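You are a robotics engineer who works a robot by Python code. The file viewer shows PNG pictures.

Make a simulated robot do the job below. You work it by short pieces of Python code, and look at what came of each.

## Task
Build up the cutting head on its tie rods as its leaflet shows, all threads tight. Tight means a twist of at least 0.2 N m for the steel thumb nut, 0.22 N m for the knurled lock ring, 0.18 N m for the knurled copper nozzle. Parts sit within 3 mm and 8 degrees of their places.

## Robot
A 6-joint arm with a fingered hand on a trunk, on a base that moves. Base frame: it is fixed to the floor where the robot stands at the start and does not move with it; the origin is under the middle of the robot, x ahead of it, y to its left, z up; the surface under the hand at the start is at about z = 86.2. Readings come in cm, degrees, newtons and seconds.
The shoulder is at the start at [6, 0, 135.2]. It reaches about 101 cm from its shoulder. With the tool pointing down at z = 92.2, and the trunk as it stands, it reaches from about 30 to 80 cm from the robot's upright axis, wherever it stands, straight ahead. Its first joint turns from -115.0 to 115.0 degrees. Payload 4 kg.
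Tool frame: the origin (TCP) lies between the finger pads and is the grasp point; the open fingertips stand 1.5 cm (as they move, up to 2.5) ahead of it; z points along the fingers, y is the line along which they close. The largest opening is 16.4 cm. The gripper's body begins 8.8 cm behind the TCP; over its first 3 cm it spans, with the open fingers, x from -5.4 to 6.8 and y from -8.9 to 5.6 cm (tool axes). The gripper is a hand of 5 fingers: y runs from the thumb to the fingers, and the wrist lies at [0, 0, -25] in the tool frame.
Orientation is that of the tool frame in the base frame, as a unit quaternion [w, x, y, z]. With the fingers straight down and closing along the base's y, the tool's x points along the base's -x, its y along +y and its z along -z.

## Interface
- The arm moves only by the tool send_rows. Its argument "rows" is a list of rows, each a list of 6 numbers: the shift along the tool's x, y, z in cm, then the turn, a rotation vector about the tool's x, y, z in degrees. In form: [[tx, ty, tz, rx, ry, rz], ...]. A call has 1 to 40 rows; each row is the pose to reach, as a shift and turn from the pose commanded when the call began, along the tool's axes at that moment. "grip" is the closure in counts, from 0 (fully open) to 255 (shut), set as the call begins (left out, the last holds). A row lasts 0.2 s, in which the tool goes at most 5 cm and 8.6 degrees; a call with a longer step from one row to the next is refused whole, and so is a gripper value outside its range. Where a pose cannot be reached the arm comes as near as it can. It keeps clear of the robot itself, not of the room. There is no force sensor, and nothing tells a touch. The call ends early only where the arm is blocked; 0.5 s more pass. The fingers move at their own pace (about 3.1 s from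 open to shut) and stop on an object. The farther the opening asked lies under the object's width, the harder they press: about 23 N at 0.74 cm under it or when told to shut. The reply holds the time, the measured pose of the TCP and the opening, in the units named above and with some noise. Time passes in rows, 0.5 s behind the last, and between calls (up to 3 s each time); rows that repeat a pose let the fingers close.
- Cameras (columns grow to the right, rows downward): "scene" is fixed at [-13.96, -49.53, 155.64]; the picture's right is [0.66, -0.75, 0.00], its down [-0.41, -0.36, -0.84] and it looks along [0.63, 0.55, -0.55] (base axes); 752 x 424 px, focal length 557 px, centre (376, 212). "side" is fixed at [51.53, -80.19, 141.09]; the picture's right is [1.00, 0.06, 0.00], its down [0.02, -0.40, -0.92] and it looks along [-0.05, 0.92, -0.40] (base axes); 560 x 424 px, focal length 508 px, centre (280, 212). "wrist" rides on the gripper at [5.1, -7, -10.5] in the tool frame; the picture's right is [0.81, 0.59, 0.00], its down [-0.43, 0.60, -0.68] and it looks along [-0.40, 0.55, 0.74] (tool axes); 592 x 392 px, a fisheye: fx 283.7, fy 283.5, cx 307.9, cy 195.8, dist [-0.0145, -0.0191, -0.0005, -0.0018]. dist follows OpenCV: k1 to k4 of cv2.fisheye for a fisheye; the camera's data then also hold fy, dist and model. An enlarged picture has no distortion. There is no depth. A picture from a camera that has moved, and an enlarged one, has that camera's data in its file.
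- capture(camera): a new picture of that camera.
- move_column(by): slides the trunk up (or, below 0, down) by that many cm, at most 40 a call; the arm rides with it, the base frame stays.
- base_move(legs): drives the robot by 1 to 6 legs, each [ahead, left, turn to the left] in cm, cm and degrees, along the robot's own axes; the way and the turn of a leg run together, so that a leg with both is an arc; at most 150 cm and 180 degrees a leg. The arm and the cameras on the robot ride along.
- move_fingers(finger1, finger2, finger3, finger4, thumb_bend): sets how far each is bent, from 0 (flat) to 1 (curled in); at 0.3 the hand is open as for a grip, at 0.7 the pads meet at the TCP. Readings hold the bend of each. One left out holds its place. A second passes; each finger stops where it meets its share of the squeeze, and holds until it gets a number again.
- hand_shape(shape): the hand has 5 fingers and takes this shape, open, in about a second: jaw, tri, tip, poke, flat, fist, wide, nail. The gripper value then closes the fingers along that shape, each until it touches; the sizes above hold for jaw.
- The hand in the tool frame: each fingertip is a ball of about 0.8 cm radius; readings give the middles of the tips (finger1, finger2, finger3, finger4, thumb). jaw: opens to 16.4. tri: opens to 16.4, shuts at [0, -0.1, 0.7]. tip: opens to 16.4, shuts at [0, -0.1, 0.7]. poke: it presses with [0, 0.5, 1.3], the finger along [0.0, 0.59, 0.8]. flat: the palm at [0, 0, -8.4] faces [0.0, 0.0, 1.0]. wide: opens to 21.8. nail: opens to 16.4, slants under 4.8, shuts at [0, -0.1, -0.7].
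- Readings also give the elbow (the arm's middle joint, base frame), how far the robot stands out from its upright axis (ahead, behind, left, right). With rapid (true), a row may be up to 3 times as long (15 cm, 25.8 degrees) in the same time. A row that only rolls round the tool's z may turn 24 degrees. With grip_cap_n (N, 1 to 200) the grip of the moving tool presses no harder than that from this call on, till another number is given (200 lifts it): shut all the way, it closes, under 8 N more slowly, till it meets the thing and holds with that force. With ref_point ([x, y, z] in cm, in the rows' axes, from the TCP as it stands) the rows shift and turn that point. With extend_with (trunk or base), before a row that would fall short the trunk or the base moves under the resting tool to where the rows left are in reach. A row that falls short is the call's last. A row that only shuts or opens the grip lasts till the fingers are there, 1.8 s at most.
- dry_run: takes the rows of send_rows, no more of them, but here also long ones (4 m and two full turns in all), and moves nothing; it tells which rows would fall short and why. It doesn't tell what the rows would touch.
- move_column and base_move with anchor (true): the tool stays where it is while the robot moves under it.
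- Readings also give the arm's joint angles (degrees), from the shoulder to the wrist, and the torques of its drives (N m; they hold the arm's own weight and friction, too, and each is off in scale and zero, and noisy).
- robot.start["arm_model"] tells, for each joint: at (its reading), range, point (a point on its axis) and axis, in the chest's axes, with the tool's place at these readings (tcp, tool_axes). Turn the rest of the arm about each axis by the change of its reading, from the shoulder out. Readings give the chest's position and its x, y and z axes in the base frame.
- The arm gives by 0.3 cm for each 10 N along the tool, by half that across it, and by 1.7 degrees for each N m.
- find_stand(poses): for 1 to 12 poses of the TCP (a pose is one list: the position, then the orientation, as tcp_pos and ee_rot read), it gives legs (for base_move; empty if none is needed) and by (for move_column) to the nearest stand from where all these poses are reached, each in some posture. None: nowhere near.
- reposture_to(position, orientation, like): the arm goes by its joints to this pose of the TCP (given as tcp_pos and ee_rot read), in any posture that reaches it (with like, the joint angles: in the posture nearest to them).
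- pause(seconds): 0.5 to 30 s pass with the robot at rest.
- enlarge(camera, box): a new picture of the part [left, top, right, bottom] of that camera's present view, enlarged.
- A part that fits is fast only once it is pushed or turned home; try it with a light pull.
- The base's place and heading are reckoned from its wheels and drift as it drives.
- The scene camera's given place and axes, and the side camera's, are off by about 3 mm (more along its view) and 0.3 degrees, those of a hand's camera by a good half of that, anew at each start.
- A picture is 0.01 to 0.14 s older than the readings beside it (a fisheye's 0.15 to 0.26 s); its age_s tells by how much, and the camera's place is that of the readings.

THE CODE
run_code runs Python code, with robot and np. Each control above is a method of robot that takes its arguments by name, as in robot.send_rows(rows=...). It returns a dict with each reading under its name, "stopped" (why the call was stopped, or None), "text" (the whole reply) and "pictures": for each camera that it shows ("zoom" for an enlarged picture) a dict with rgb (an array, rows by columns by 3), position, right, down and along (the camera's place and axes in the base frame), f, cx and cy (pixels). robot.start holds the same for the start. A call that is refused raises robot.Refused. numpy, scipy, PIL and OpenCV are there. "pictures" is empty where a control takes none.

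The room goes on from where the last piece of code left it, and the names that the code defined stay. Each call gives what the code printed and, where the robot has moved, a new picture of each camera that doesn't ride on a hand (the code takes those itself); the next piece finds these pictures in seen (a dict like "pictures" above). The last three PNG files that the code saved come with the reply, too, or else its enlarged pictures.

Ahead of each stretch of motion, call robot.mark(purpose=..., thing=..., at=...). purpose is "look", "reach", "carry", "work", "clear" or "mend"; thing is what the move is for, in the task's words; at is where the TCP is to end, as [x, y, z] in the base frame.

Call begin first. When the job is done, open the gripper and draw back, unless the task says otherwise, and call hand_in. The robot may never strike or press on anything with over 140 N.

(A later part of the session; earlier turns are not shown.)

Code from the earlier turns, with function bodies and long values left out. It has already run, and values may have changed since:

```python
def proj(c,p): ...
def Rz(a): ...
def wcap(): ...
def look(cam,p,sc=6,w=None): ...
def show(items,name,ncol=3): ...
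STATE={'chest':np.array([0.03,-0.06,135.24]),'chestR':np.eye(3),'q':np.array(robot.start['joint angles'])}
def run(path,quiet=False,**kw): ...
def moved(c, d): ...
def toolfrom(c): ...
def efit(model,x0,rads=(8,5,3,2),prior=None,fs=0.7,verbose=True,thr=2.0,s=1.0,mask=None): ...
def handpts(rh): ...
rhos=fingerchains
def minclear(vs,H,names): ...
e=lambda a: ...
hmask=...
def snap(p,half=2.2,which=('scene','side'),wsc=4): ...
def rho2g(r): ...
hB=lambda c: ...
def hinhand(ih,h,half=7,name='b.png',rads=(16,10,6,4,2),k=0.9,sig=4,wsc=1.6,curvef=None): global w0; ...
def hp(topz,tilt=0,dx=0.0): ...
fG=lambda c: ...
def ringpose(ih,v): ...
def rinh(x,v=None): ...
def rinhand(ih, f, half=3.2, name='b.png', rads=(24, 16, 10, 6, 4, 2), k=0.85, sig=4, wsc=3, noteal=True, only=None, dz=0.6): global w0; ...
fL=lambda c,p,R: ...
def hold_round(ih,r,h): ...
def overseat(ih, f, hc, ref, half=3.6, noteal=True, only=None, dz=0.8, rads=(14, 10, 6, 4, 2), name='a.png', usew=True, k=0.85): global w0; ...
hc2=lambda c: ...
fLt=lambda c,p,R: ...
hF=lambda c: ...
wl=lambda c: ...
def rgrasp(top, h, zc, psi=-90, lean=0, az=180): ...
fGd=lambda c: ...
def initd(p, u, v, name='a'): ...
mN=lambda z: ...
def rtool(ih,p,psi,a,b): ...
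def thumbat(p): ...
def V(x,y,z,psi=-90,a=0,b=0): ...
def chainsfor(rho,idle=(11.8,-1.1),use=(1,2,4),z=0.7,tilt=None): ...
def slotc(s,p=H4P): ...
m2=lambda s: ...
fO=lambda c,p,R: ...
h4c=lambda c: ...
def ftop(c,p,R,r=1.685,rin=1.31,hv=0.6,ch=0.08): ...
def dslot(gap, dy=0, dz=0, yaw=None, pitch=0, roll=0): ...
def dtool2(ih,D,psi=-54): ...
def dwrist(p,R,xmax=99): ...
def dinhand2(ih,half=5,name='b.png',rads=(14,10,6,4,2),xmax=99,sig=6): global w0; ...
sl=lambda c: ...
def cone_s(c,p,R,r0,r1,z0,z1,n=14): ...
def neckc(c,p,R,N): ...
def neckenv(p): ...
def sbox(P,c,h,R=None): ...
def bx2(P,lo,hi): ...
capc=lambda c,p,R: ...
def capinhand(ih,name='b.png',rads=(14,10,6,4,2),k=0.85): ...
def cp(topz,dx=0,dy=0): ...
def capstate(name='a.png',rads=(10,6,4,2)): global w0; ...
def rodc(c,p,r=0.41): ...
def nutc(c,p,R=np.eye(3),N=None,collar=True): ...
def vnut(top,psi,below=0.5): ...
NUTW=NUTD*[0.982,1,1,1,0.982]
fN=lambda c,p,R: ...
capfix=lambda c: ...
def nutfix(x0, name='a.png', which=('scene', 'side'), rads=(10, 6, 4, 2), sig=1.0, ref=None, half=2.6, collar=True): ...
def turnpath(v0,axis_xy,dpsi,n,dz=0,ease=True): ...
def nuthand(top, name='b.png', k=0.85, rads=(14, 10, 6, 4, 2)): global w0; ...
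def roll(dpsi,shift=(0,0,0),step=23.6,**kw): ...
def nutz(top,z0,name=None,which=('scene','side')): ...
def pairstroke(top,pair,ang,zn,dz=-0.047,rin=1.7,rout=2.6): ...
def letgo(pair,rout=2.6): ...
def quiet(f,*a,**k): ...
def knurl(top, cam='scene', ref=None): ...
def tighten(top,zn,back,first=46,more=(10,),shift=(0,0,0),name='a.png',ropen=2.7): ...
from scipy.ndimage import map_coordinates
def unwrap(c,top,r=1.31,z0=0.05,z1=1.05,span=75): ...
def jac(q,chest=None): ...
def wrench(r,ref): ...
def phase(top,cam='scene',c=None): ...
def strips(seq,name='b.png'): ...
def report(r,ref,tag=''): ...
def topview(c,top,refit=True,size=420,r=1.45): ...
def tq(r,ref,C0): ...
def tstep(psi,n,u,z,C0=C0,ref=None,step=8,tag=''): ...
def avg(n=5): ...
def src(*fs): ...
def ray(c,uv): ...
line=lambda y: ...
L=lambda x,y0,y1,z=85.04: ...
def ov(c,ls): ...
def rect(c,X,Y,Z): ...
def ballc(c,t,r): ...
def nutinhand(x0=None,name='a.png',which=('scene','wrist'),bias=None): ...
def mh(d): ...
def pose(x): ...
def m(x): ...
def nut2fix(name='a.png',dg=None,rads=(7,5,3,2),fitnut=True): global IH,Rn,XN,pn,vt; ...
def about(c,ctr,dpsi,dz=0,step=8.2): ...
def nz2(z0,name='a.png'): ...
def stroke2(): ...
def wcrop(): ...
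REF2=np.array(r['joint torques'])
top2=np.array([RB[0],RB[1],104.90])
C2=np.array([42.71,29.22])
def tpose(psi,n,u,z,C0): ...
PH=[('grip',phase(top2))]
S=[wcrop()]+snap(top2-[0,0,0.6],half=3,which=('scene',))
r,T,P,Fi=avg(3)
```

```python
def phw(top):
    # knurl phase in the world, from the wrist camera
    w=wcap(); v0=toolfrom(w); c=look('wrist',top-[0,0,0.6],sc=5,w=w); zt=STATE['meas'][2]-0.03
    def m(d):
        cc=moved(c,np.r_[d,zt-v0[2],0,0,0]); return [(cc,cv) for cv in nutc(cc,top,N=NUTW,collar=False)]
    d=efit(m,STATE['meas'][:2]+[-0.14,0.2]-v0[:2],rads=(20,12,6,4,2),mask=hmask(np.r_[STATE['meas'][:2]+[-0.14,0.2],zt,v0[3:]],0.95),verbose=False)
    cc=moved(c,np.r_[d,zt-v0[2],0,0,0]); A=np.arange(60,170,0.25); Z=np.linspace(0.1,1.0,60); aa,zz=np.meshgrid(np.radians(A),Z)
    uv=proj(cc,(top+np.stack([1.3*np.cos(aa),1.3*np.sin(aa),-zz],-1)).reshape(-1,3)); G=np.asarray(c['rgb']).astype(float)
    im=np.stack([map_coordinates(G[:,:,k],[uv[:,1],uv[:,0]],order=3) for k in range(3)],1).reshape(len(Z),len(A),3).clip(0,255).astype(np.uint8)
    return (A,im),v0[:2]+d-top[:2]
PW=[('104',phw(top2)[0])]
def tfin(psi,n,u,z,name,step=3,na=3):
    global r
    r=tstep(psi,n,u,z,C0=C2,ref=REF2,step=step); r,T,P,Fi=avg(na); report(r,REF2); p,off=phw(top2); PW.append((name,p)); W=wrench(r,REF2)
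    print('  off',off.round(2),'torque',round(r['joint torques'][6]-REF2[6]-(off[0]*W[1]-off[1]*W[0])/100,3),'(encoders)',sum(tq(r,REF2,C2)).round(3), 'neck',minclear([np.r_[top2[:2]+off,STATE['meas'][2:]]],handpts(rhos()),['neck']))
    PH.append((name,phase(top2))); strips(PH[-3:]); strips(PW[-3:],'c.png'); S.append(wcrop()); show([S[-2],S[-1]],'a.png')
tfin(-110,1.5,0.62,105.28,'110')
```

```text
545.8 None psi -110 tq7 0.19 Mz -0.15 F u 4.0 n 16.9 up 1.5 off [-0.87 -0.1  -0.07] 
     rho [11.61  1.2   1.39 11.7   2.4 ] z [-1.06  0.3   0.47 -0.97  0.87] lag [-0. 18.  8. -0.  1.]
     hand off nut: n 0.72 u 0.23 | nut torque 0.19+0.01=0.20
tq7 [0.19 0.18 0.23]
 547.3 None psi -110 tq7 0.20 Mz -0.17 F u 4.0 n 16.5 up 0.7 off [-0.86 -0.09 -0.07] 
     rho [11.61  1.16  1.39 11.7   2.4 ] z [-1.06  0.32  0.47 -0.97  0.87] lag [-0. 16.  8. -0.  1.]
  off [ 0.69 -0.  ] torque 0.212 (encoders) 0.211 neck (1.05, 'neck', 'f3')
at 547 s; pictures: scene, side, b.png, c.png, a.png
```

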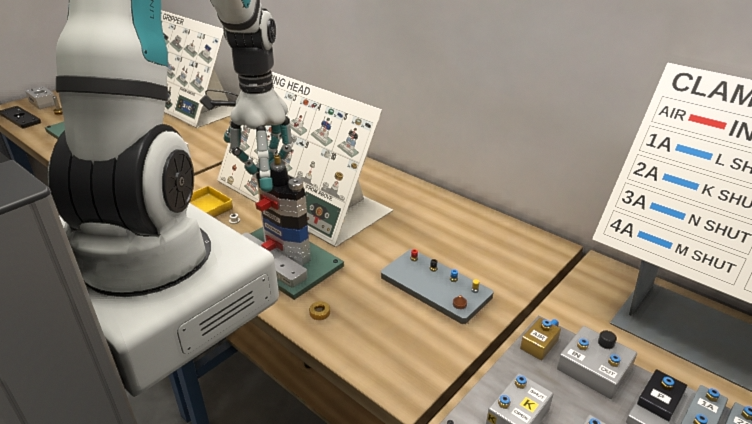

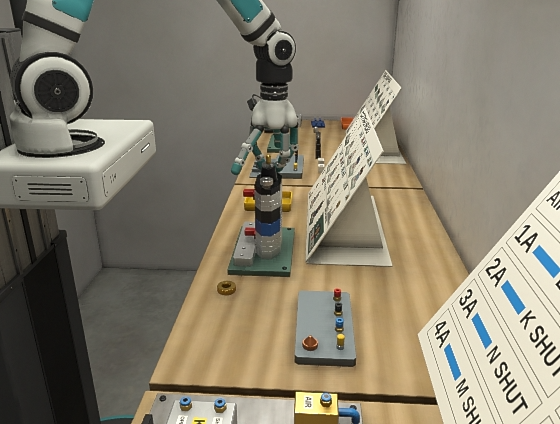

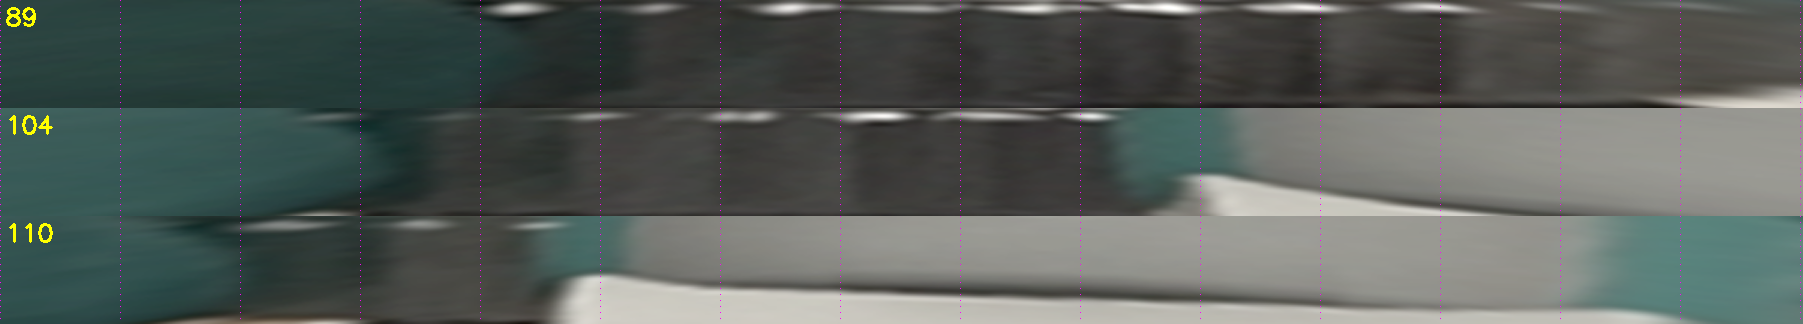

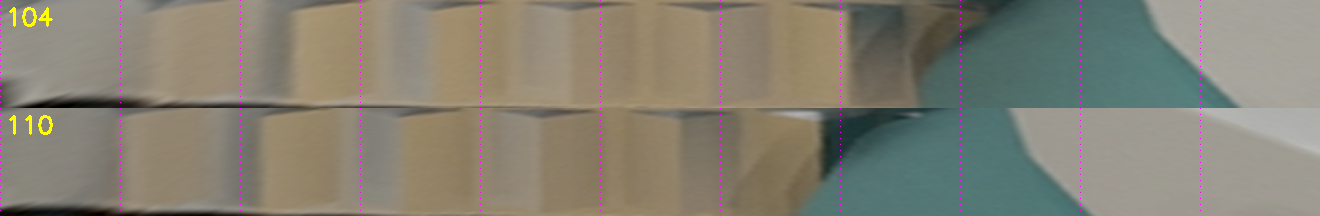

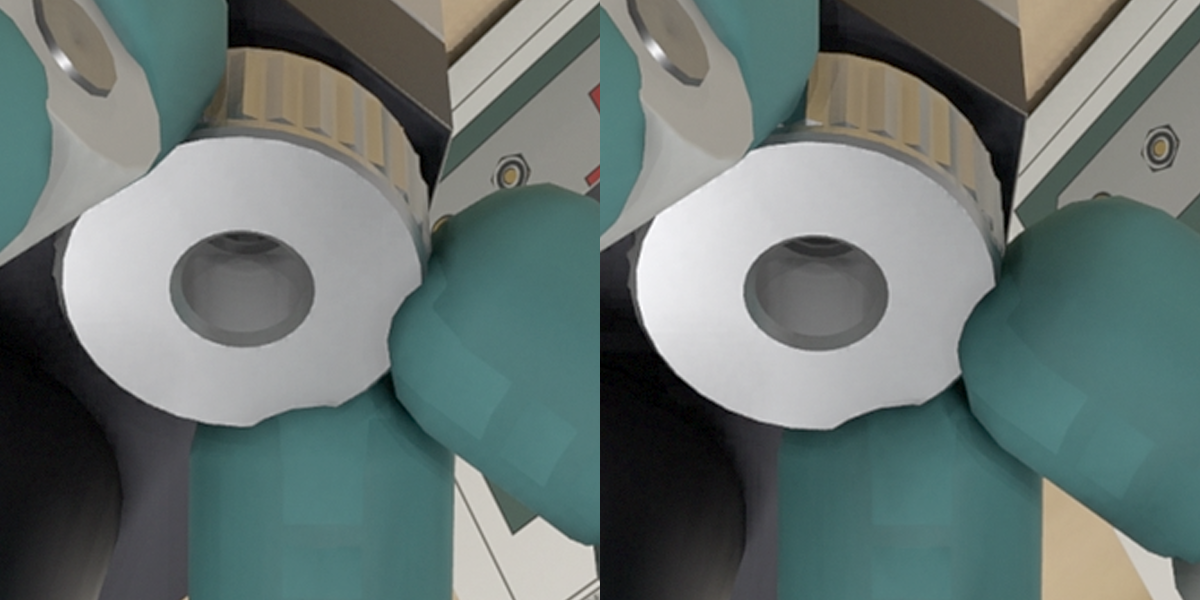

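```python
tfin(-116,1.8,0.9,105.32,'116')
```

```text
548.1 None psi -116 tq7 0.02 Mz 0.05 F u -4.4 n 21.1 up 2.2 off [-0.78  0.29 -0.19] 
     rho [11.61  0.44  1.21 11.7   2.59] z [-1.06 -0.04  0.46 -0.97  0.89] lag [-0. 11. -6. -0.  0.]
     hand off nut: n 0.97 u 0.82 | nut torque 0.02+0.22=0.24
tq7 [ 0.01 -0.04 -0.05]
 549.6 None psi -116 tq7 -0.03 Mz 0.10 F u -5.2 n 21.4 up 1.6 off [-0.77  0.27 -0.19] 
     rho [11.61  0.41  1.06 11.7   2.59] z [-1.06 -0.13  0.44 -0.97  0.89] lag [-0. 34. -6. -0.  0.]
  off [1.34 0.31] torque 0.215 (encoders) 0.197 neck (1.24, 'neck', 'f3')
at 550 s; pictures: scene, side, b.png, c.png, a.png
```

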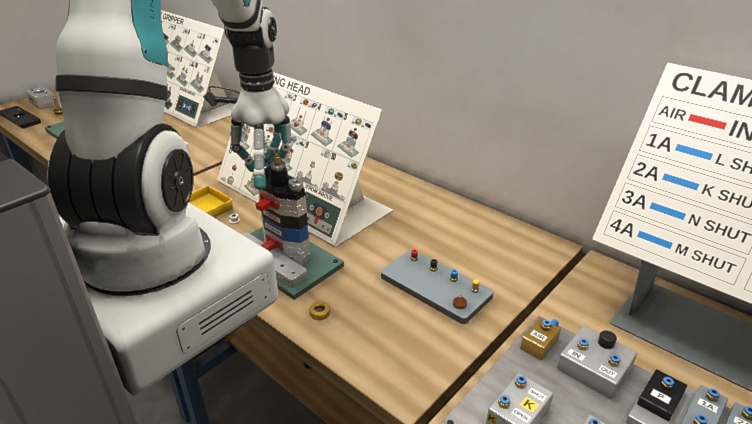

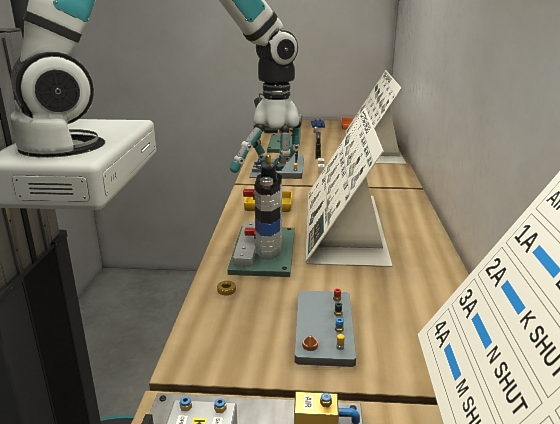

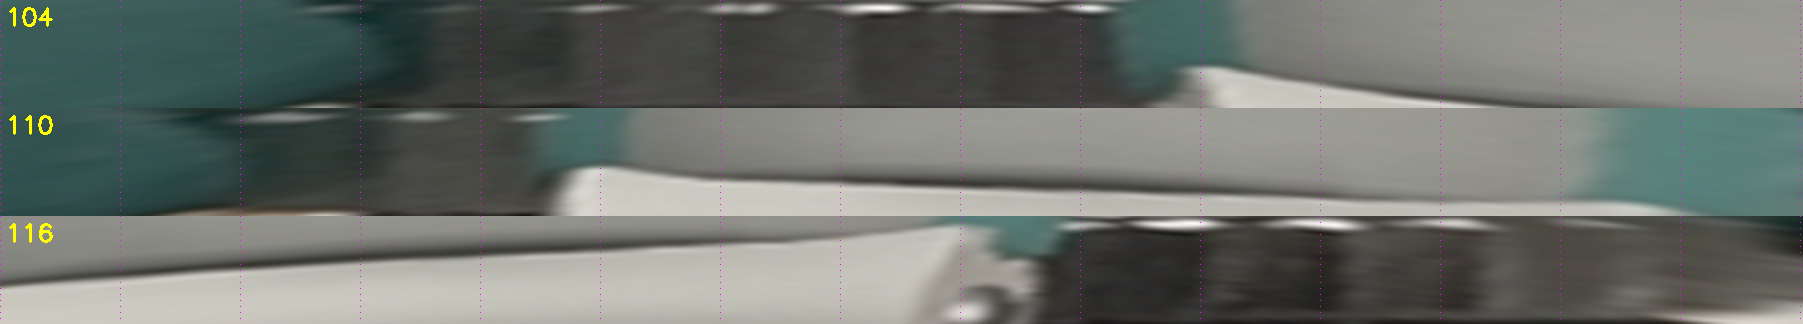

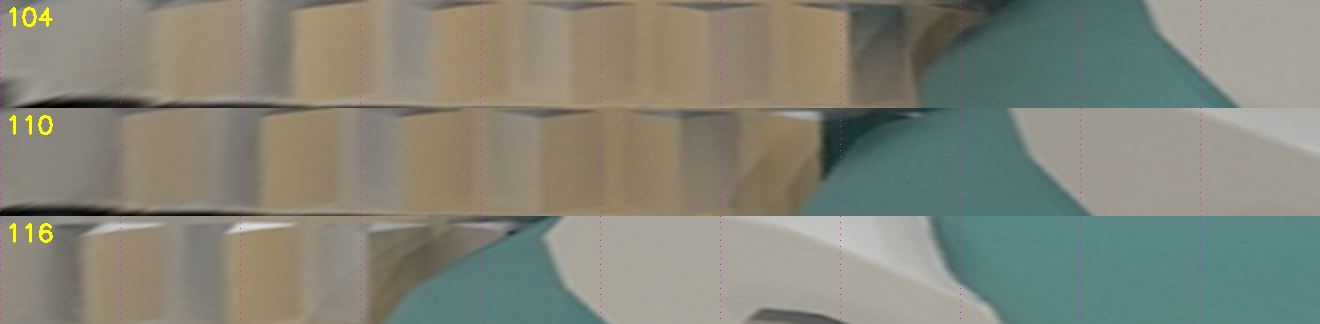

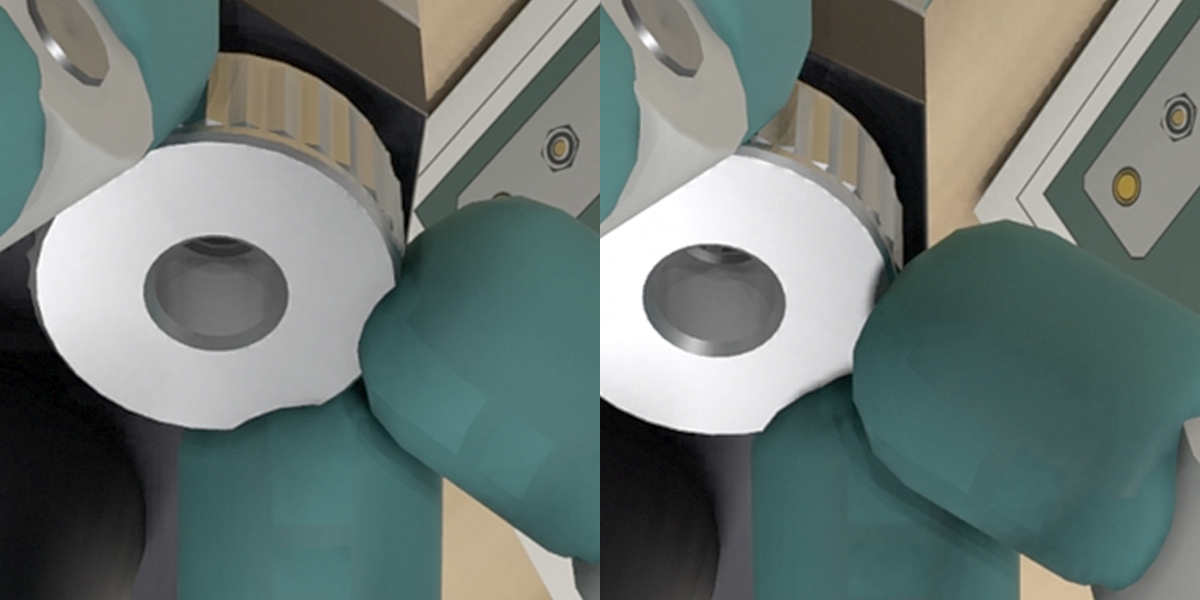

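```python
tfin(-126,1.99,0.74,105.36,'126',step=3.4)
```

```text
550.6 None psi -126 tq7 -0.09 Mz 0.17 F u -7.3 n 27.6 up 2.2 off [-0.57  0.45 -0.15] 
     rho [11.61  0.48  0.84 11.62  2.7 ] z [-1.06 -0.23  0.15 -1.1   1.  ] lag [-0. 42.  6.  0.  1.]
     hand off nut: n 1.26 u 0.77 | nut torque -0.09+0.30=0.21
tq7 [-0.1  -0.06 -0.03]
 552.1 None psi -126 tq7 -0.06 Mz 0.16 F u -7.4 n 27.3 up 1.5 off [-0.59  0.43 -0.14] 
     rho [11.61  0.48  0.84 11.62  2.7 ] z [-1.06 -0.23  0.15 -1.1   1.  ] lag [-0. 42.  6.  0.  1.]
  off [ 1.36 -0.19] torque 0.201 (encoders) 0.232 neck (0.67, 'neck', 'f3')
at 552 s; pictures: scene, side, b.png, c.png, a.png
```

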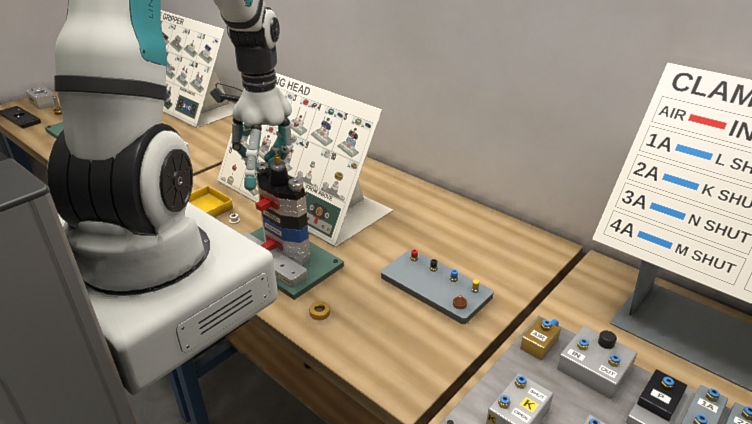

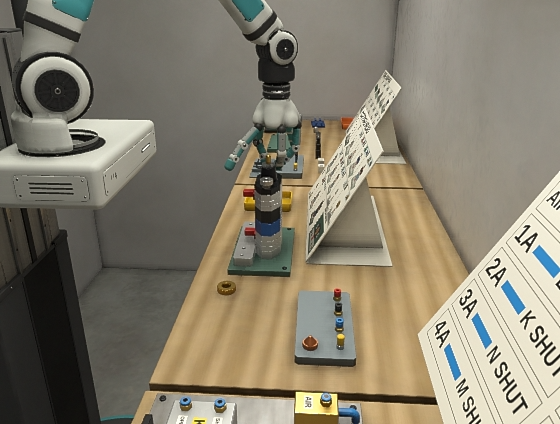

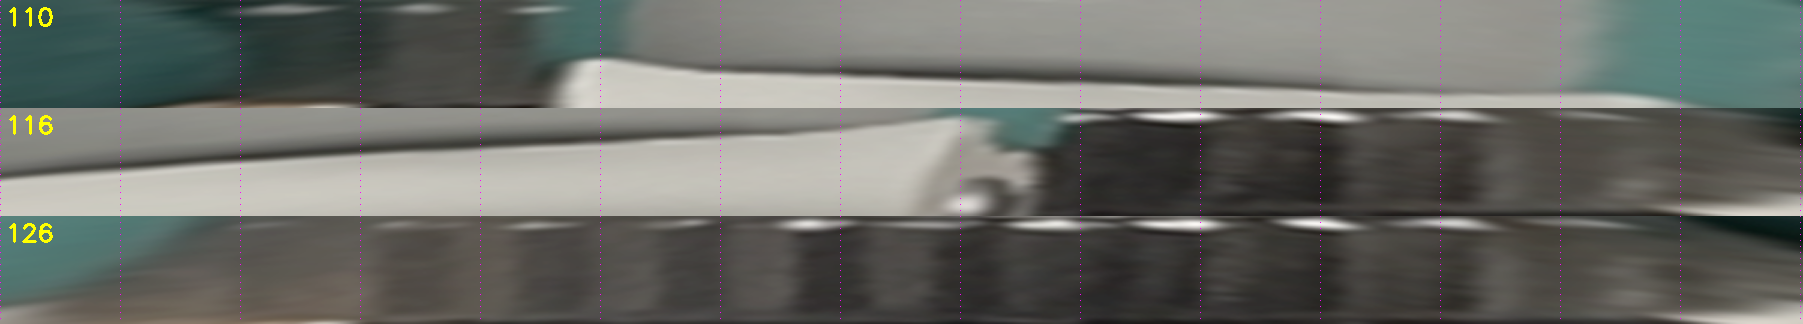

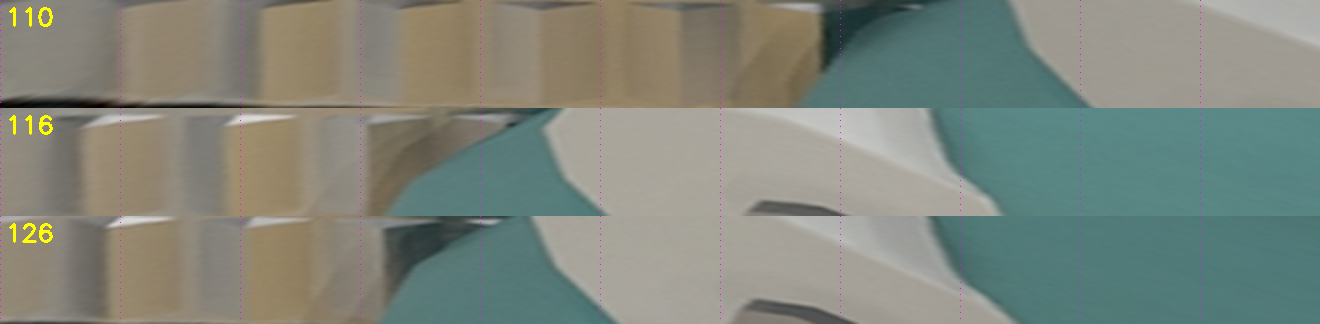

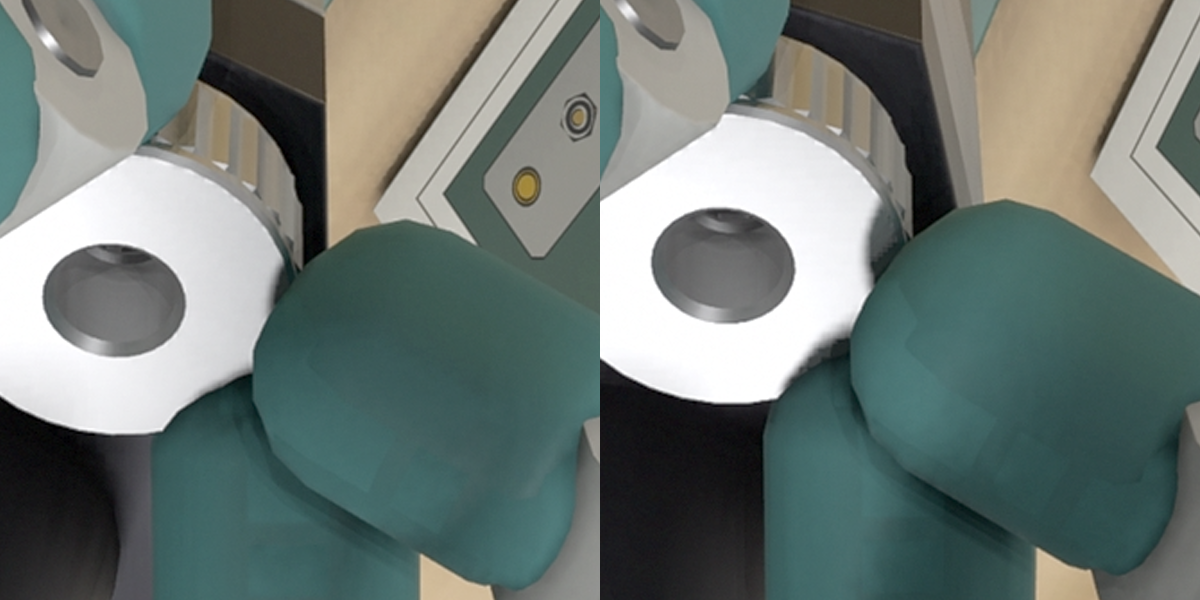

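```python
def tshift(d,name,dz=0,na=3):
    global r
    c=STATE['cmd']; sh=np.r_[d[:2],dz,0,0,0]; r=run([c+sh/2,c+sh],quiet=True); report(r,REF2); r,T,P,Fi=avg(na); report(r,REF2); p,off=phw(top2); PW.append((name,p)); W=wrench(r,REF2)
    print('  off',off.round(2),'torque',round(r['joint torques'][6]-REF2[6]-(off[0]*W[1]-off[1]*W[0])/100,3),'(encoders)',sum(tq(r,REF2,C2)).round(3), 'neck',minclear([np.r_[top2[:2]+off,STATE['meas'][2:]]],handpts(rhos()),['neck']))
    PH.append((name,phase(top2))); strips(PH[-3:]); S.append(wcrop()); show([S[-2],S[-1]],'a.png')
tshift(0.2*e(30)+0.15*e(-60),'126b')
```

```text
552.6 None psi -126 tq7 -0.04 Mz 0.13 F u -7.0 n 28.5 up 1.8 off [-0.86  0.46  0.  ] 
     rho [11.61  0.39  0.88 11.62  2.79] z [-1.06 -0.28  0.23 -1.1   1.  ] lag [-0. 50. -5.  0. -1.]
tq7 [-0.08 -0.25 -0.25]
 554.1 None psi -126 tq7 -0.19 Mz 0.29 F u -10.5 n 28.1 up 2.6 off [-0.58  0.58  0.08] 
     rho [11.61  0.36  0.8  11.62  2.72] z [-1.06 -0.36  0.2  -1.1   1.02] lag [ -0.  63. -15.   0.  -1.]
  off [1.78 0.04] torque 0.26 (encoders) 0.233 neck (0.96, 'neck', 'f3')
at 554 s; pictures: scene, side, b.png, a.png
```

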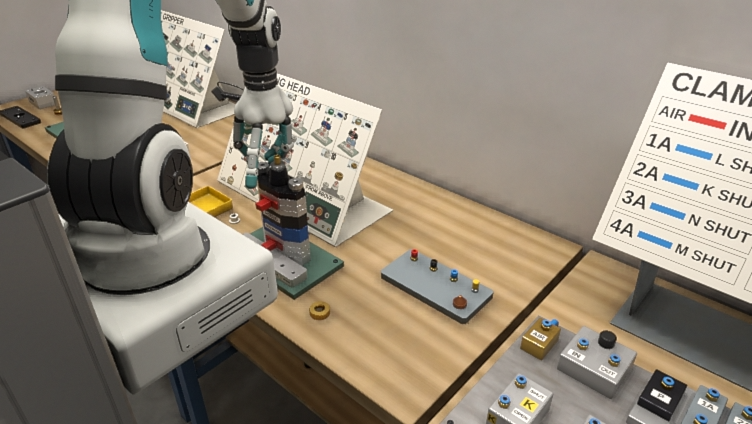

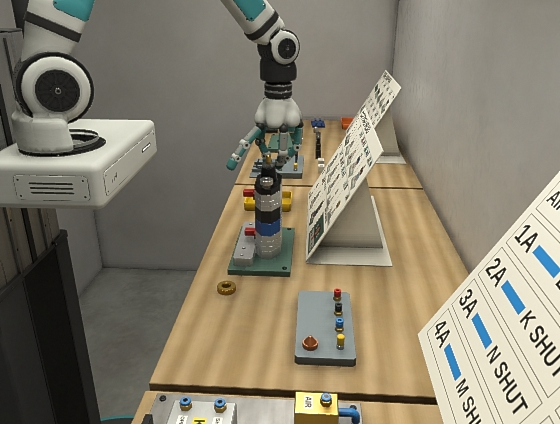

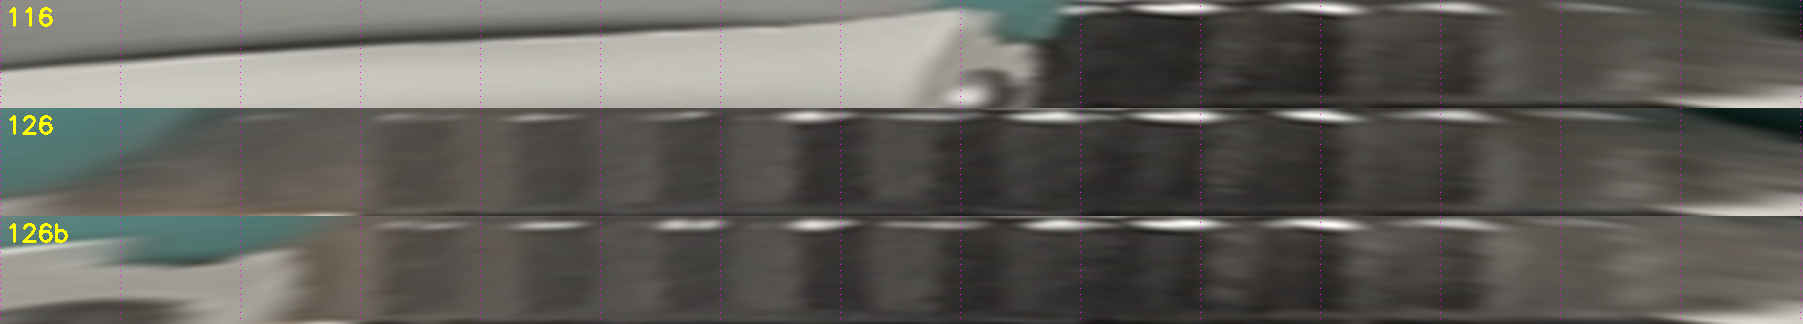

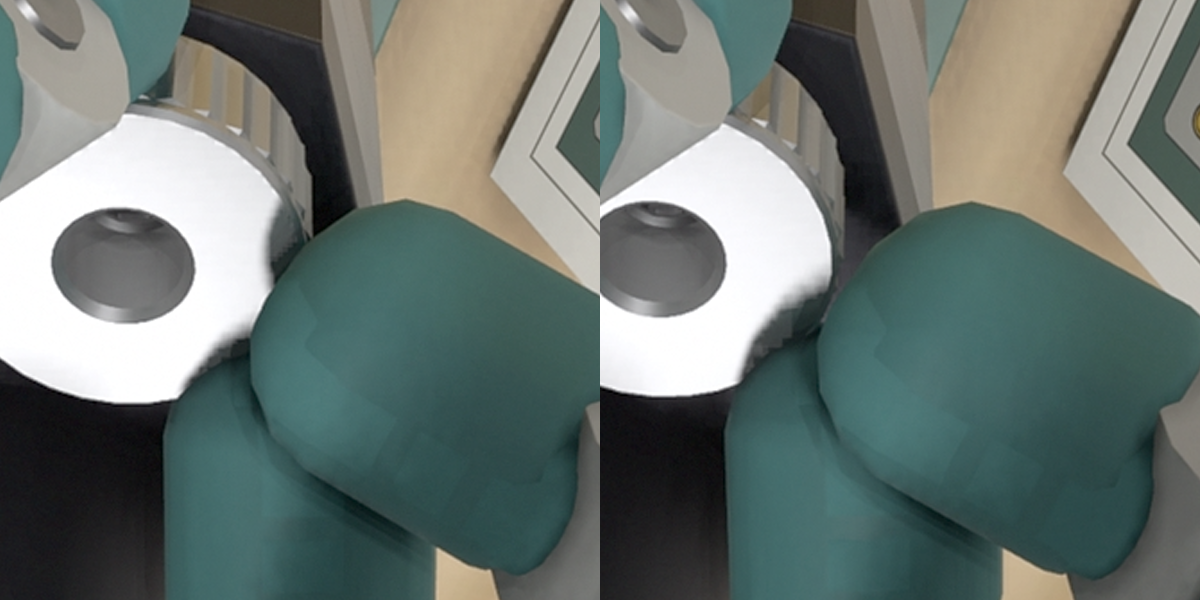

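```python
import importlib
for mname in ('numba','mujoco','torch','jax'):
    print(mname, importlib.util.find_spec(mname) is not None)
E2=lambda a:np.array([np.cos(np.radians(a)),np.sin(np.radians(a))])
class Grip:
    def __init__(s,p,K,cmd,psi,T0,az=(126,54,270),share=None):
        s.p=p; s.K=K; s.az=np.array(az,float); s.n=len(az); s.kl=np.array([p['klt'] if a==270 else p['kl'] for a in az])
        s.share=np.array([p['St'] if a==270 else p['Sf'] for a in az]) if share is None else np.array(share,float)
        s.cmd=np.array(cmd,float); s.psi=psi; s.T0=T0; s.th=0.; s.H=s.cmd.copy(); s.d=np.zeros(s.n); s.s=np.zeros(s.n)
        ee=s.dirs()[0]; b=ee@s.H; s.rho=-b+np.sqrt(np.maximum(b*b-s.H@s.H+p['r0']**2,0)); s.a=s.rho.copy(); s.phi=s.geo(s.x())[2]; s.N=np.zeros(s.n); s.T=np.zeros(s.n); s.hold=np.ones(s.n,bool)
        full=s.share.copy()
        for k in range(1,9): s.share=full*k/8; s.step(s.cmd,s.psi)
    def dirs(s,psi=None):
        a=np.radians(s.az+(s.psi if psi is None else psi)); return np.c_[np.cos(a),np.sin(a)],np.c_[-np.sin(a),np.cos(a)]
    def x(s): return np.r_[s.H,s.rho,s.d,s.th]
    def geo(s,x):
        ee,tt=s.dirs(); n=s.n; P=x[:2]+ee*x[2:2+n,None]+tt*x[2+n:2+2*n,None]; return P,np.hypot(*P.T),np.arctan2(P[:,1],P[:,0])
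    def forces(s,x,dpsi):
        p=s.p; n=s.n; ee,tt=s.dirs(); P,r,phi=s.geo(x); N=np.maximum(p['kp']*(p['r0']-r),0); rb=p['r0']-1.33
        dphi=(phi-s.phi+np.pi)%(2*np.pi)-np.pi
        sl=s.s-(dphi*p['r0']+(x[-1]-s.th)*1.33-dpsi*rb); T=np.clip(p['kt']*sl,-p['mu']*N,p['mu']*N)
        nr=P/r[:,None]; tc=np.c_[nr[:,1],-nr[:,0]]; f=nr*N[:,None]-tc*T[:,None]   # on the finger
        return N,T,f,phi
    def step(s,cmd,psi):
        p=s.p; n=s.n; dpsi=np.radians(psi-s.psi); s.psi=psi; s.cmd=np.array(cmd,float); ee,tt=s.dirs(); x=s.x(); th0=s.th
        for it in range(4000):
            N,T,f,phi=s.forces(x,dpsi); fr=(f*ee).sum(1); fl=(f*tt).sum(1)
            Fs=np.minimum(p['kf']*(x[2:2+n]-s.a),p['Fmax'])
            res=T.sum()*1.33-(s.T0+p['slope']*np.degrees(x[-1]))*100
            if x[-1]<=th0 and res<0: res=0
            g=np.r_[s.K@(s.cmd-x[:2])+f.sum(0),fr-Fs,fl-s.kl*x[2+n:2+2*n],res]
            v=(0.85*v if it else 0)+g/np.r_[900,900,np.full(n,500.),400+2*s.kl,2500.]
            x=x+v; x[-1]=max(x[-1],th0)
            low=(N<s.share-0.3)&s.hold&(s.a>p['amin']); s.a[low]-=np.minimum(0.002,(s.share-N)[low]/p['kf']*0.02)
            if abs(g).max()<0.15 and not low.any(): break
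        s.H=x[:2]; s.rho=x[2:2+n]; s.d=x[2+n:2+2*n]; s.th=x[-1]; s.s=T/p['kt']; s.phi=phi; s.N=N; s.T=T; s.F=s.K@(s.cmd-s.H); s.it=it
        s.M=T.sum()*1.33/100; s.tq7=s.M+(s.H[0]*s.F[1]-s.H[1]*s.F[0])/100
    def go(s,psi,n,u,k=8):
        c0,p0=s.cmd.copy(),s.psi; c1=n*E2(psi+90)+u*E2(psi+180)
        for t in np.arange(1,k+1)/k: s.step(c0+(c1-c0)*t,p0+(psi-p0)*t)
        return s.obs()
    def obs(s):
        n,u=E2(s.psi+90),E2(s.psi+180); return np.r_[s.H@n,s.H@u,s.F@n,s.F@u,s.rho[:3],s.d[:2],s.tq7,np.degrees(s.th)]
def Karm(az,kr=22,kp=42): 
    R=Rz(az)[:2,:2]; return R@np.diag([kr,kp])@R.T
# psi,n,u | Hn,Hu,Fn,Fu,rho2,rho3,rhoT,lag2,lag3,tq7,theta
D1=[(-91,.33,-.14,.05,-.17,3.5,2.3,1.86,1.72,1.69,12,12,.06,0),(-108,.6,.15,.13,.13,8.4,-3.1,1.59,1.67,1.85,24,19,.18,3.75),(-120,.9,.25,.37,-.06,14.5,-2.6,1.61,1.54,1.87,32,25,.2,6.9),(-129,1,.75,.48,.82,15.6,-5.5,.89,1.48,1.87,32,21,.05,8.6),(-137,1.4,.55,.7,.8,27.4,-10.4,1.13,1.15,2.15,53,34,.08,10.4)]
D2=[(-73,.55,.1,.17,-.02,6.9,3.5,1.7,1.67,1.8,9,3,.15,-5.5),(-89,.95,.15,.39,.12,10.9,-3,1.45,1.68,2.13,15,6,.11,0),(-104,1.35,.3,.63,.07,16,-1,1.43,1.41,2.33,24,12,.15,4.3),(-110,1.5,.62,.72,.23,16.6,4,1.18,1.39,2.4,17,8,.2,8.1),(-116,1.8,.9,1.0,.82,21.3,-5,.42,1.1,2.59,25,-6,-.02,9.3)]
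def target(d): d=np.array(d,float); l=np.radians(d[10:12]); return np.r_[d[3:7],d[7:9]*np.cos(l),d[9],d[7:9]*np.sin(l),d[12:]]
P0=dict(mu=.33,kl=10,klt=200,kf=30,kp=150,kt=80,St=23,Sf=11.5,Fmax=45,r0=1.92,slope=.0095,amin=-1.0)
import time; t0=time.time(); np.set_printoptions(linewidth=200)
for D,az,psi,T0 in((D1,22,-73,.14),(D2,34.5,-38.5,-0.12)):
    g=Grip(P0,Karm(az),[0,0],psi,T0 if T0>0 else 0.0); g.T0=T0
    for d in D: o=g.go(*d[:3]); print(o.round(2),'N',g.N.round(0),'T',g.T.round(1),g.it); print(target(d).round(2)); print()
print(time.time()-t0)
```

```text
numba False
mujoco True
torch False
jax False
[-0.01 -0.23  7.83  1.04  1.95  1.69  1.71  0.5   0.51  0.17  1.75] N [12. 11. 27.] T [3.  3.2 5.6] 84
[ 0.05 -0.17  3.5   2.3   1.82  1.68  1.69  0.39  0.36  0.06  0.  ]

[ 0.11 -0.09 12.49  3.28  1.75  1.61  1.82  0.62  0.57  0.22  8.36] N [11. 12. 30.] T [3.4 2.2 9.8] 140
[ 0.13  0.13  8.4  -3.1   1.45  1.58  1.85  0.65  0.54  0.18  3.75]

[ 0.31 -0.11 16.73  4.95  1.64  1.36  1.99  0.52  0.68  0.27  9.96] N [11. 11. 35.] T [ 3.7  2.3 11.6] 98
[ 0.37 -0.06 14.5  -2.6   1.37  1.4   1.87  0.85  0.65  0.2   6.9 ]

[  1.41   1.3  -10.59 -11.1   -0.15  -1.    -1.     0.27   0.    -0.04   9.96] N [15.  0.  0.] T [-1.4  0.   0. ] 14
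[ 0.48  0.82 15.6  -5.5   0.75  1.38  1.87  0.47  0.53  0.05  8.6 ]

[  1.63   1.12  -5.4  -12.53  -0.26  -1.    -1.     0.67   0.02  -0.11   9.96] N [13.  0.  0.] T [2.4 0.  0. ] 36
[  0.7    0.8   27.4  -10.4    0.68   0.95   2.15   0.9    0.64   0.08  10.4 ]

[ 0.07 -0.08 10.47  4.33  1.83  1.74  1.79  0.28  0.21  0.13 25.41] N [11. 11. 28.] T [1.7 1.  6.4] 76
[ 0.17 -0.02  6.9   3.5   1.68  1.67  1.8   0.27  0.09  0.15 -5.5 ]

[ 0.29 -0.22 15.11  7.26  1.74  1.44  1.95  0.4   0.4   0.24 31.71] N [11. 11. 35.] T [3.7 1.7 8.2] 131
[ 0.39  0.12 10.9  -3.    1.4   1.67  2.13  0.38  0.18  0.11  0.  ]

[ 0.65 -0.52 15.27 18.21  0.93  0.88  2.16 -0.65  0.74  0.34 31.73] N [11. 11. 43.] T [3.7 3.4 3.3] 937
[ 0.63  0.07 16.   -1.    1.31  1.38  2.33  0.58  0.29  0.15  4.3 ]

[ 0.59 -0.63 20.18 27.47 -1.05  0.89  2.06 -0.75  0.75  0.41 31.73] N [ 7. 12. 41.] T [2.4 4.  2.4] 28
[ 0.72  0.23 16.6   4.    1.13  1.38  2.4   0.34  0.19  0.2   8.1 ]

[ 0.78 -0.67 24.51 33.5  -1.06  0.72  2.16 -0.68  0.69  0.54 31.73] N [ 7. 11. 47.] T [1.5 3.5 3.8] 77
[ 1.    0.82 21.3  -5.    0.38  1.09  2.59  0.18 -0.11 -0.02  9.3 ]

6.915566682815552
at 554 s; pictures: none, as the robot has not moved
```

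```python
def trial(p,seq,T0=0.21,psi0=-38.5,az=34.5,start=(0,0),show_=True,**k):
    g=Grip(p,Karm(az),start[0]*E2(psi0+90)+start[1]*E2(psi0+180),psi0,T0,**k); best=0
    for dp,n,u in seq:
        o=g.go(psi0+dp,n,u,k=6); best=max(best,g.M)
        if show_: print((dp,n,u),'H',o[:2].round(2),'F',o[2:4].round(0),'rho',g.rho.round(2),'d',g.d.round(2),'N',g.N.round(0),'T',g.T.round(1),'M %.3f tq7 %.2f th %.1f'%(g.M,g.tq7,o[-1]))
    return best,g
for mu in (0.27,):
    p=dict(P0,mu=mu,Fmax=40)
    print('plain'); trial(p,[(-20,0,0),(-40,0,0),(-60,0,0)])
    print('ratchet'); trial(p,[(0,1.2,0),(0,-1.2,0),(0,0.8,0),(0,0.2,0),(-10,0.2,-0.1),(-20,0.2,-0.2),(-30,0.2,-0.3),(-40,0.2,-0.4)])
    print('-n push'); trial(p,[(-10,-0.4,-0.1),(-20,-0.8,-0.2),(-30,-1.2,-0.3),(-40,-1.4,-0.3)])
```

```text
plain
(-20, 0, 0) H [-0.16 -0.  ] F [ 3. -0.] rho [1.92 1.92 1.61] d [0.34 0.51 0.03] N [12. 12. 23.] T [0.8 2.4 6.2] M 0.125 tq7 0.12 th 0.0
(-40, 0, 0) H [-0.2   0.13] F [ 6. -6.] rho [1.73 1.88 1.56] d [0.62 0.84 0.02] N [11. 13. 23.] T [1.2 2.9 6.2] M 0.136 tq7 0.14 th 0.0
(-60, 0, 0) H [-0.21  0.35] F [ 10. -14.] rho [1.36 1.78 1.52] d [0.81 1.03 0.01] N [11. 12. 23.] T [0.9 3.1 6.2] M 0.137 tq7 0.13 th 0.0
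ratchet
(0, 1.2, 0) H [0.37 0.04] F [20.  3.] rho [1.52 1.58 2.05] d [ 0.16 -0.22  0.01] N [11. 11. 35.] T [ 1.7 -2.4  3. ] M 0.031 tq7 0.03 th 0.0
(0, -1.2, 0) H [-0.33 -0.03] F [-20.  -4.] rho [2.03 2.01 1.44] d [-0.15  0.2  -0.01] N [26. 24. 23.] T [-1.8  2.3 -2.1] M -0.021 tq7 -0.02 th 0.0
(0, 0.8, 0) H [0.2  0.03] F [14.  2.] rho [1.64 1.68 1.88] d [ 0.08 -0.13  0.01] N [15. 14. 36.] T [ 0.9 -1.5  2.2] M 0.021 tq7 0.02 th 0.0
(0, 0.2, 0) H [0.04 0.01] F [4. 0.] rho [1.76 1.78 1.75] d [ 0.01 -0.03  0.  ] N [18. 17. 32.] T [ 0.2 -0.4  0.9] M 0.010 tq7 0.01 th 0.0
(-10, 0.2, -0.1) H [ 0.04 -0.11] F [4. 1.] rho [1.81 1.71 1.74] d [0.32 0.27 0.04] N [20. 15. 32.] T [0.8 0.9 5.3] M 0.093 tq7 0.10 th 0.0
(-20, 0.2, -0.2) H [ 0.03 -0.21] F [4. 0.] rho [1.83 1.63 1.7 ] d [0.6  0.56 0.07] N [21. 14. 33.] T [1.2 2.7 8.8] M 0.168 tq7 0.18 th 0.0
(-30, 0.2, -0.3) H [ 0.   -0.24] F [ 5. -3.] rho [1.81 1.59 1.68] d [0.82 0.78 0.07] N [21. 14. 32.] T [0.7 3.7 8.7] M 0.173 tq7 0.19 th 0.0
(-40, 0.2, -0.4) H [-0.04 -0.45] F [6. 0.] rho [1.86 1.6  1.59] d [1.15 0.24 0.08] N [24. 12. 31.] T [0.2 3.2 7.2] M 0.143 tq7 0.17 th 0.0
-n push
(-10, -0.4, -0.1) H [-0.29 -0.12] F [-2.  0.] rho [2.1  1.99 1.47] d [0.15 0.45 0.04] N [16. 13. 23.] T [-0.5  3.2  5.3] M 0.107 tq7 0.10 th 0.0
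(-20, -0.8, -0.2) H [-0.6  -0.22] F [-4.  1.] rho [2.32 2.03 1.15] d [ 0.28 -0.2   0.03] N [22. 13. 23.] T [-3.1  3.6  3.6] M 0.056 tq7 0.04 th 0.0
(-30, -1.2, -0.3) H [-2.07 -0.49] F [19.  4.] rho [-1.   -1.   -0.36] d [ 0.   -0.    0.02] N [ 0.  0. 20.] T [ 0.   0.  -1.5] M -0.020 tq7 -0.01 th 0.0
(-40, -1.4, -0.3) H [-2.13 -0.65] F [16.  8.] rho [-1.   -1.   -0.47] d [ 0.   -0.    0.04] N [ 0.  0. 18.] T [0.  0.  1.7] M 0.023 tq7 -0.05 th 0.0
at 554 s; pictures: none, as the robot has not moved
```

```python
def goH(g,psi,n,u,k=5): return g.go(psi,n,u,k=k)
def evalp(p,verbose=False):
    cost=0
    for D,psi,T0,nn in((D1,-73,.14,5),(D2,-38.5,None,4)):
        g=Grip(p,np.eye(2)*300,[0,0],psi,0.14 if T0 else 0.0)
        if T0 is None: g.T0=p.get('T02',-0.10)
        for d in D[:nn]:
            t=target(d); o=g.go(d[0],t[0]+t[2]/300,t[1]+t[3]/300,k=5)
            res=np.r_[(o[2:4]-t[2:4])/4,(o[4:9]-t[4:9])/0.15,(o[9]-t[9])/0.04]; cost+=np.log1p(res**2).sum()
            if verbose: print(o.round(2),'N',g.N.round(0),'T',g.T.round(1),'M %.2f'%g.M); print(t.round(2))
    return cost
t0=time.time(); out=[]
for mu in (0.25,0.33,0.42):
    for kl in (7,10,14):
        for St in (15,23):
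            p=dict(P0,mu=mu,kl=kl,St=St,Sf=St/2,Fmax=40); out.append((round(evalp(p),1),mu,kl,St))
print(sorted(out),time.time()-t0)
```

```text
[(np.float64(48.4), 0.42, 10, 15), (np.float64(50.4), 0.42, 7, 15), (np.float64(51.7), 0.33, 10, 15), (np.float64(53.8), 0.42, 14, 23), (np.float64(55.2), 0.33, 7, 15), (np.float64(56.1), 0.33, 14, 23), (np.float64(57.8), 0.33, 10, 23), (np.float64(59.6), 0.25, 10, 15), (np.float64(60.1), 0.33, 14, 15), (np.float64(60.5), 0.42, 10, 23), (np.float64(60.7), 0.42, 14, 15), (np.float64(61.6), 0.25, 14, 23), (np.float64(62.2), 0.25, 10, 23), (np.float64(63.5), 0.25, 14, 15), (np.float64(64.8), 0.25, 7, 15), (np.float64(68.8), 0.42, 7, 23), (np.float64(81.6), 0.25, 7, 23), (np.float64(84.5), 0.33, 7, 23)] 58.80137515068054
at 554 s; pictures: none, as the robot has not moved
```

```python
PA=dict(P0,mu=.42,kl=10,St=15,Sf=7.5,Fmax=40); PB=dict(P0,mu=.33,kl=11,St=23,Sf=11.5,Fmax=40)
evalp(PA,True)
for p in (PA,PB):
    print('---',p['mu'])
    print('three, push'); trial(p,[(-15,0.3,0),(-30,0.6,0.0),(-45,0.9,0.1)],T0=0.5)
    for nn in (0,0.6,1.0):
        print('five n',nn); trial(p,[(-12,nn*0.7,0),(-24,nn,0),(-32,nn,0),(-40,nn,0)],T0=0.5,az=(126,54,270,198,-18),share=[p['Sf'],p['Sf'],p['St'],10,10],psi0=-30)
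```

```text
[ 0.05 -0.17  4.    1.14  1.9   1.71  1.84  0.45  0.4   0.18  3.56] N [ 9.  7. 17.] T [3.2 2.9 7. ] M 0.17
[ 0.05 -0.17  3.5   2.3   1.82  1.68  1.69  0.39  0.36  0.06  0.  ]
[ 0.13  0.12  7.75 -0.71  1.62  1.71  1.93  0.48  0.49  0.16  3.83] N [ 7.  8. 18.] T [3.  2.1 7.6] M 0.17
[ 0.13  0.13  8.4  -3.1   1.45  1.58  1.85  0.65  0.54  0.18  3.75]
[ 0.38 -0.07 12.48  1.47  1.61  1.38  2.13  0.35  0.55  0.21  5.56] N [ 8.  7. 25.] T [3.2 3.  8.3] M 0.19
[ 0.37 -0.06 14.5  -2.6   1.37  1.4   1.87  0.85  0.65  0.2   6.9 ]
[ 0.5   0.81  8.26 -3.44  0.96  1.45  2.08 -0.03  0.3  -0.03  5.56] N [ 7.  8. 21.] T [-1.6 -3.5  8.9] M 0.05
[ 0.48  0.82 15.6  -5.5   0.75  1.38  1.87  0.47  0.53  0.05  8.6 ]
[ 0.73  0.79 17.39 -7.16  0.75  1.1   2.28  0.27  0.35 -0.07  5.56] N [ 7.  7. 27.] T [ 0.9 -3.  11.2] M 0.12
[  0.7    0.8   27.4  -10.4    0.68   0.95   2.15   0.9    0.64   0.08  10.4 ]
[ 0.16 -0.03  8.63  5.7   1.75  1.71  1.95  0.29  0.12  0.16 25.7 ] N [ 7.  7. 19.] T [2.3 0.5 8.1] M 0.14
[ 0.17 -0.02  6.9   3.5   1.68  1.67  1.8   0.27  0.09  0.15 -5.5 ]
[ 0.38  0.09 14.6   5.    1.5   1.56  2.14  0.39  0.18  0.18 28.97] N [ 7.  7. 24.] T [ 3.  -0.  10.2] M 0.18
[ 0.39  0.12 10.9  -3.    1.4   1.67  2.13  0.38  0.18  0.11  0.  ]
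[ 0.62  0.04 19.14  8.12  1.35  1.26  2.33  0.28  0.31  0.26 33.37] N [ 7.  7. 31.] T [ 3.   0.4 12.9] M 0.22
[ 0.63  0.07 16.   -1.    1.31  1.38  2.33  0.58  0.29  0.15  4.3 ]
[ 0.7   0.23 21.63  5.25  1.17  1.23  2.4   0.32  0.25  0.19 33.37] N [ 7.  7. 31.] T [ 2.8 -0.9 13.2] M 0.20
[ 0.72  0.23 16.6   4.    1.13  1.38  2.4   0.34  0.19  0.2   8.1 ]
--- 0.42
three, push
(-15, 0.3, 0) H [ 0.01 -0.06] F [6. 3.] rho [1.87 1.8  1.81] d [0.36 0.35 0.04] N [ 7.  7. 18.] T [2.5 2.3 7.4] M 0.163 tq7 0.17 th 0.0
(-30, 0.6, 0.0) H [ 0.17 -0.18] F [9. 5.] rho [1.84 1.59 1.93] d [0.34 0.45 0.06] N [ 7.  7. 22.] T [3.  3.  9.3] M 0.204 tq7 0.23 th 0.0
(-45, 0.9, 0.1) H [ 0.35 -0.38] F [11. 13.] rho [1.78 1.34 2.02] d [0.16 0.42 0.09] N [ 7.  7. 28.] T [ 3.   3.  11.7] M 0.235 tq7 0.32 th 0.0
five n 0
Traceback (most recent call last):
  File "code334", line 7, in <module>
    print('five n',nn); trial(p,[(-12,nn*0.7,0),(-24,nn,0),(-32,nn,0),(-40,nn,0)],T0=0.5,az=(126,54,270,198,-18),share=[p['Sf'],p['Sf'],p['St'],10,10],psi0=-30)
                        ~~~~~^^^^^^^^^^^^^^^^^^^^^^^^^^^^^^^^^^^^^^^^^^^^^^^^^^^^^^^^^^^^^^^^^^^^^^^^^^^^^^^^^^^^^^^^^^^^^^^^^^^^^^^^^^^^^^^^^^^^^^^^^^^^^^^^^^^
  File "code332", line 2, in trial
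    g=Grip(p,Karm(az),start[0]*E2(psi0+90)+start[1]*E2(psi0+180),psi0,T0,**k); best=0
             ~~~~^^^^
  File "code331", line 45, in Karm
    R=Rz(az)[:2,:2]; return R@np.diag([kr,kp])@R.T
                            ~^~~~~~~~~~~~~~~~~
ValueError: matmul: Input operand 1 has a mismatch in its core dimension 0, with gufunc signature (n?,k),(k,m?)->(n?,m?) (size 2 is different from 3)
at 554 s; pictures: none, as the robot has not moved
```

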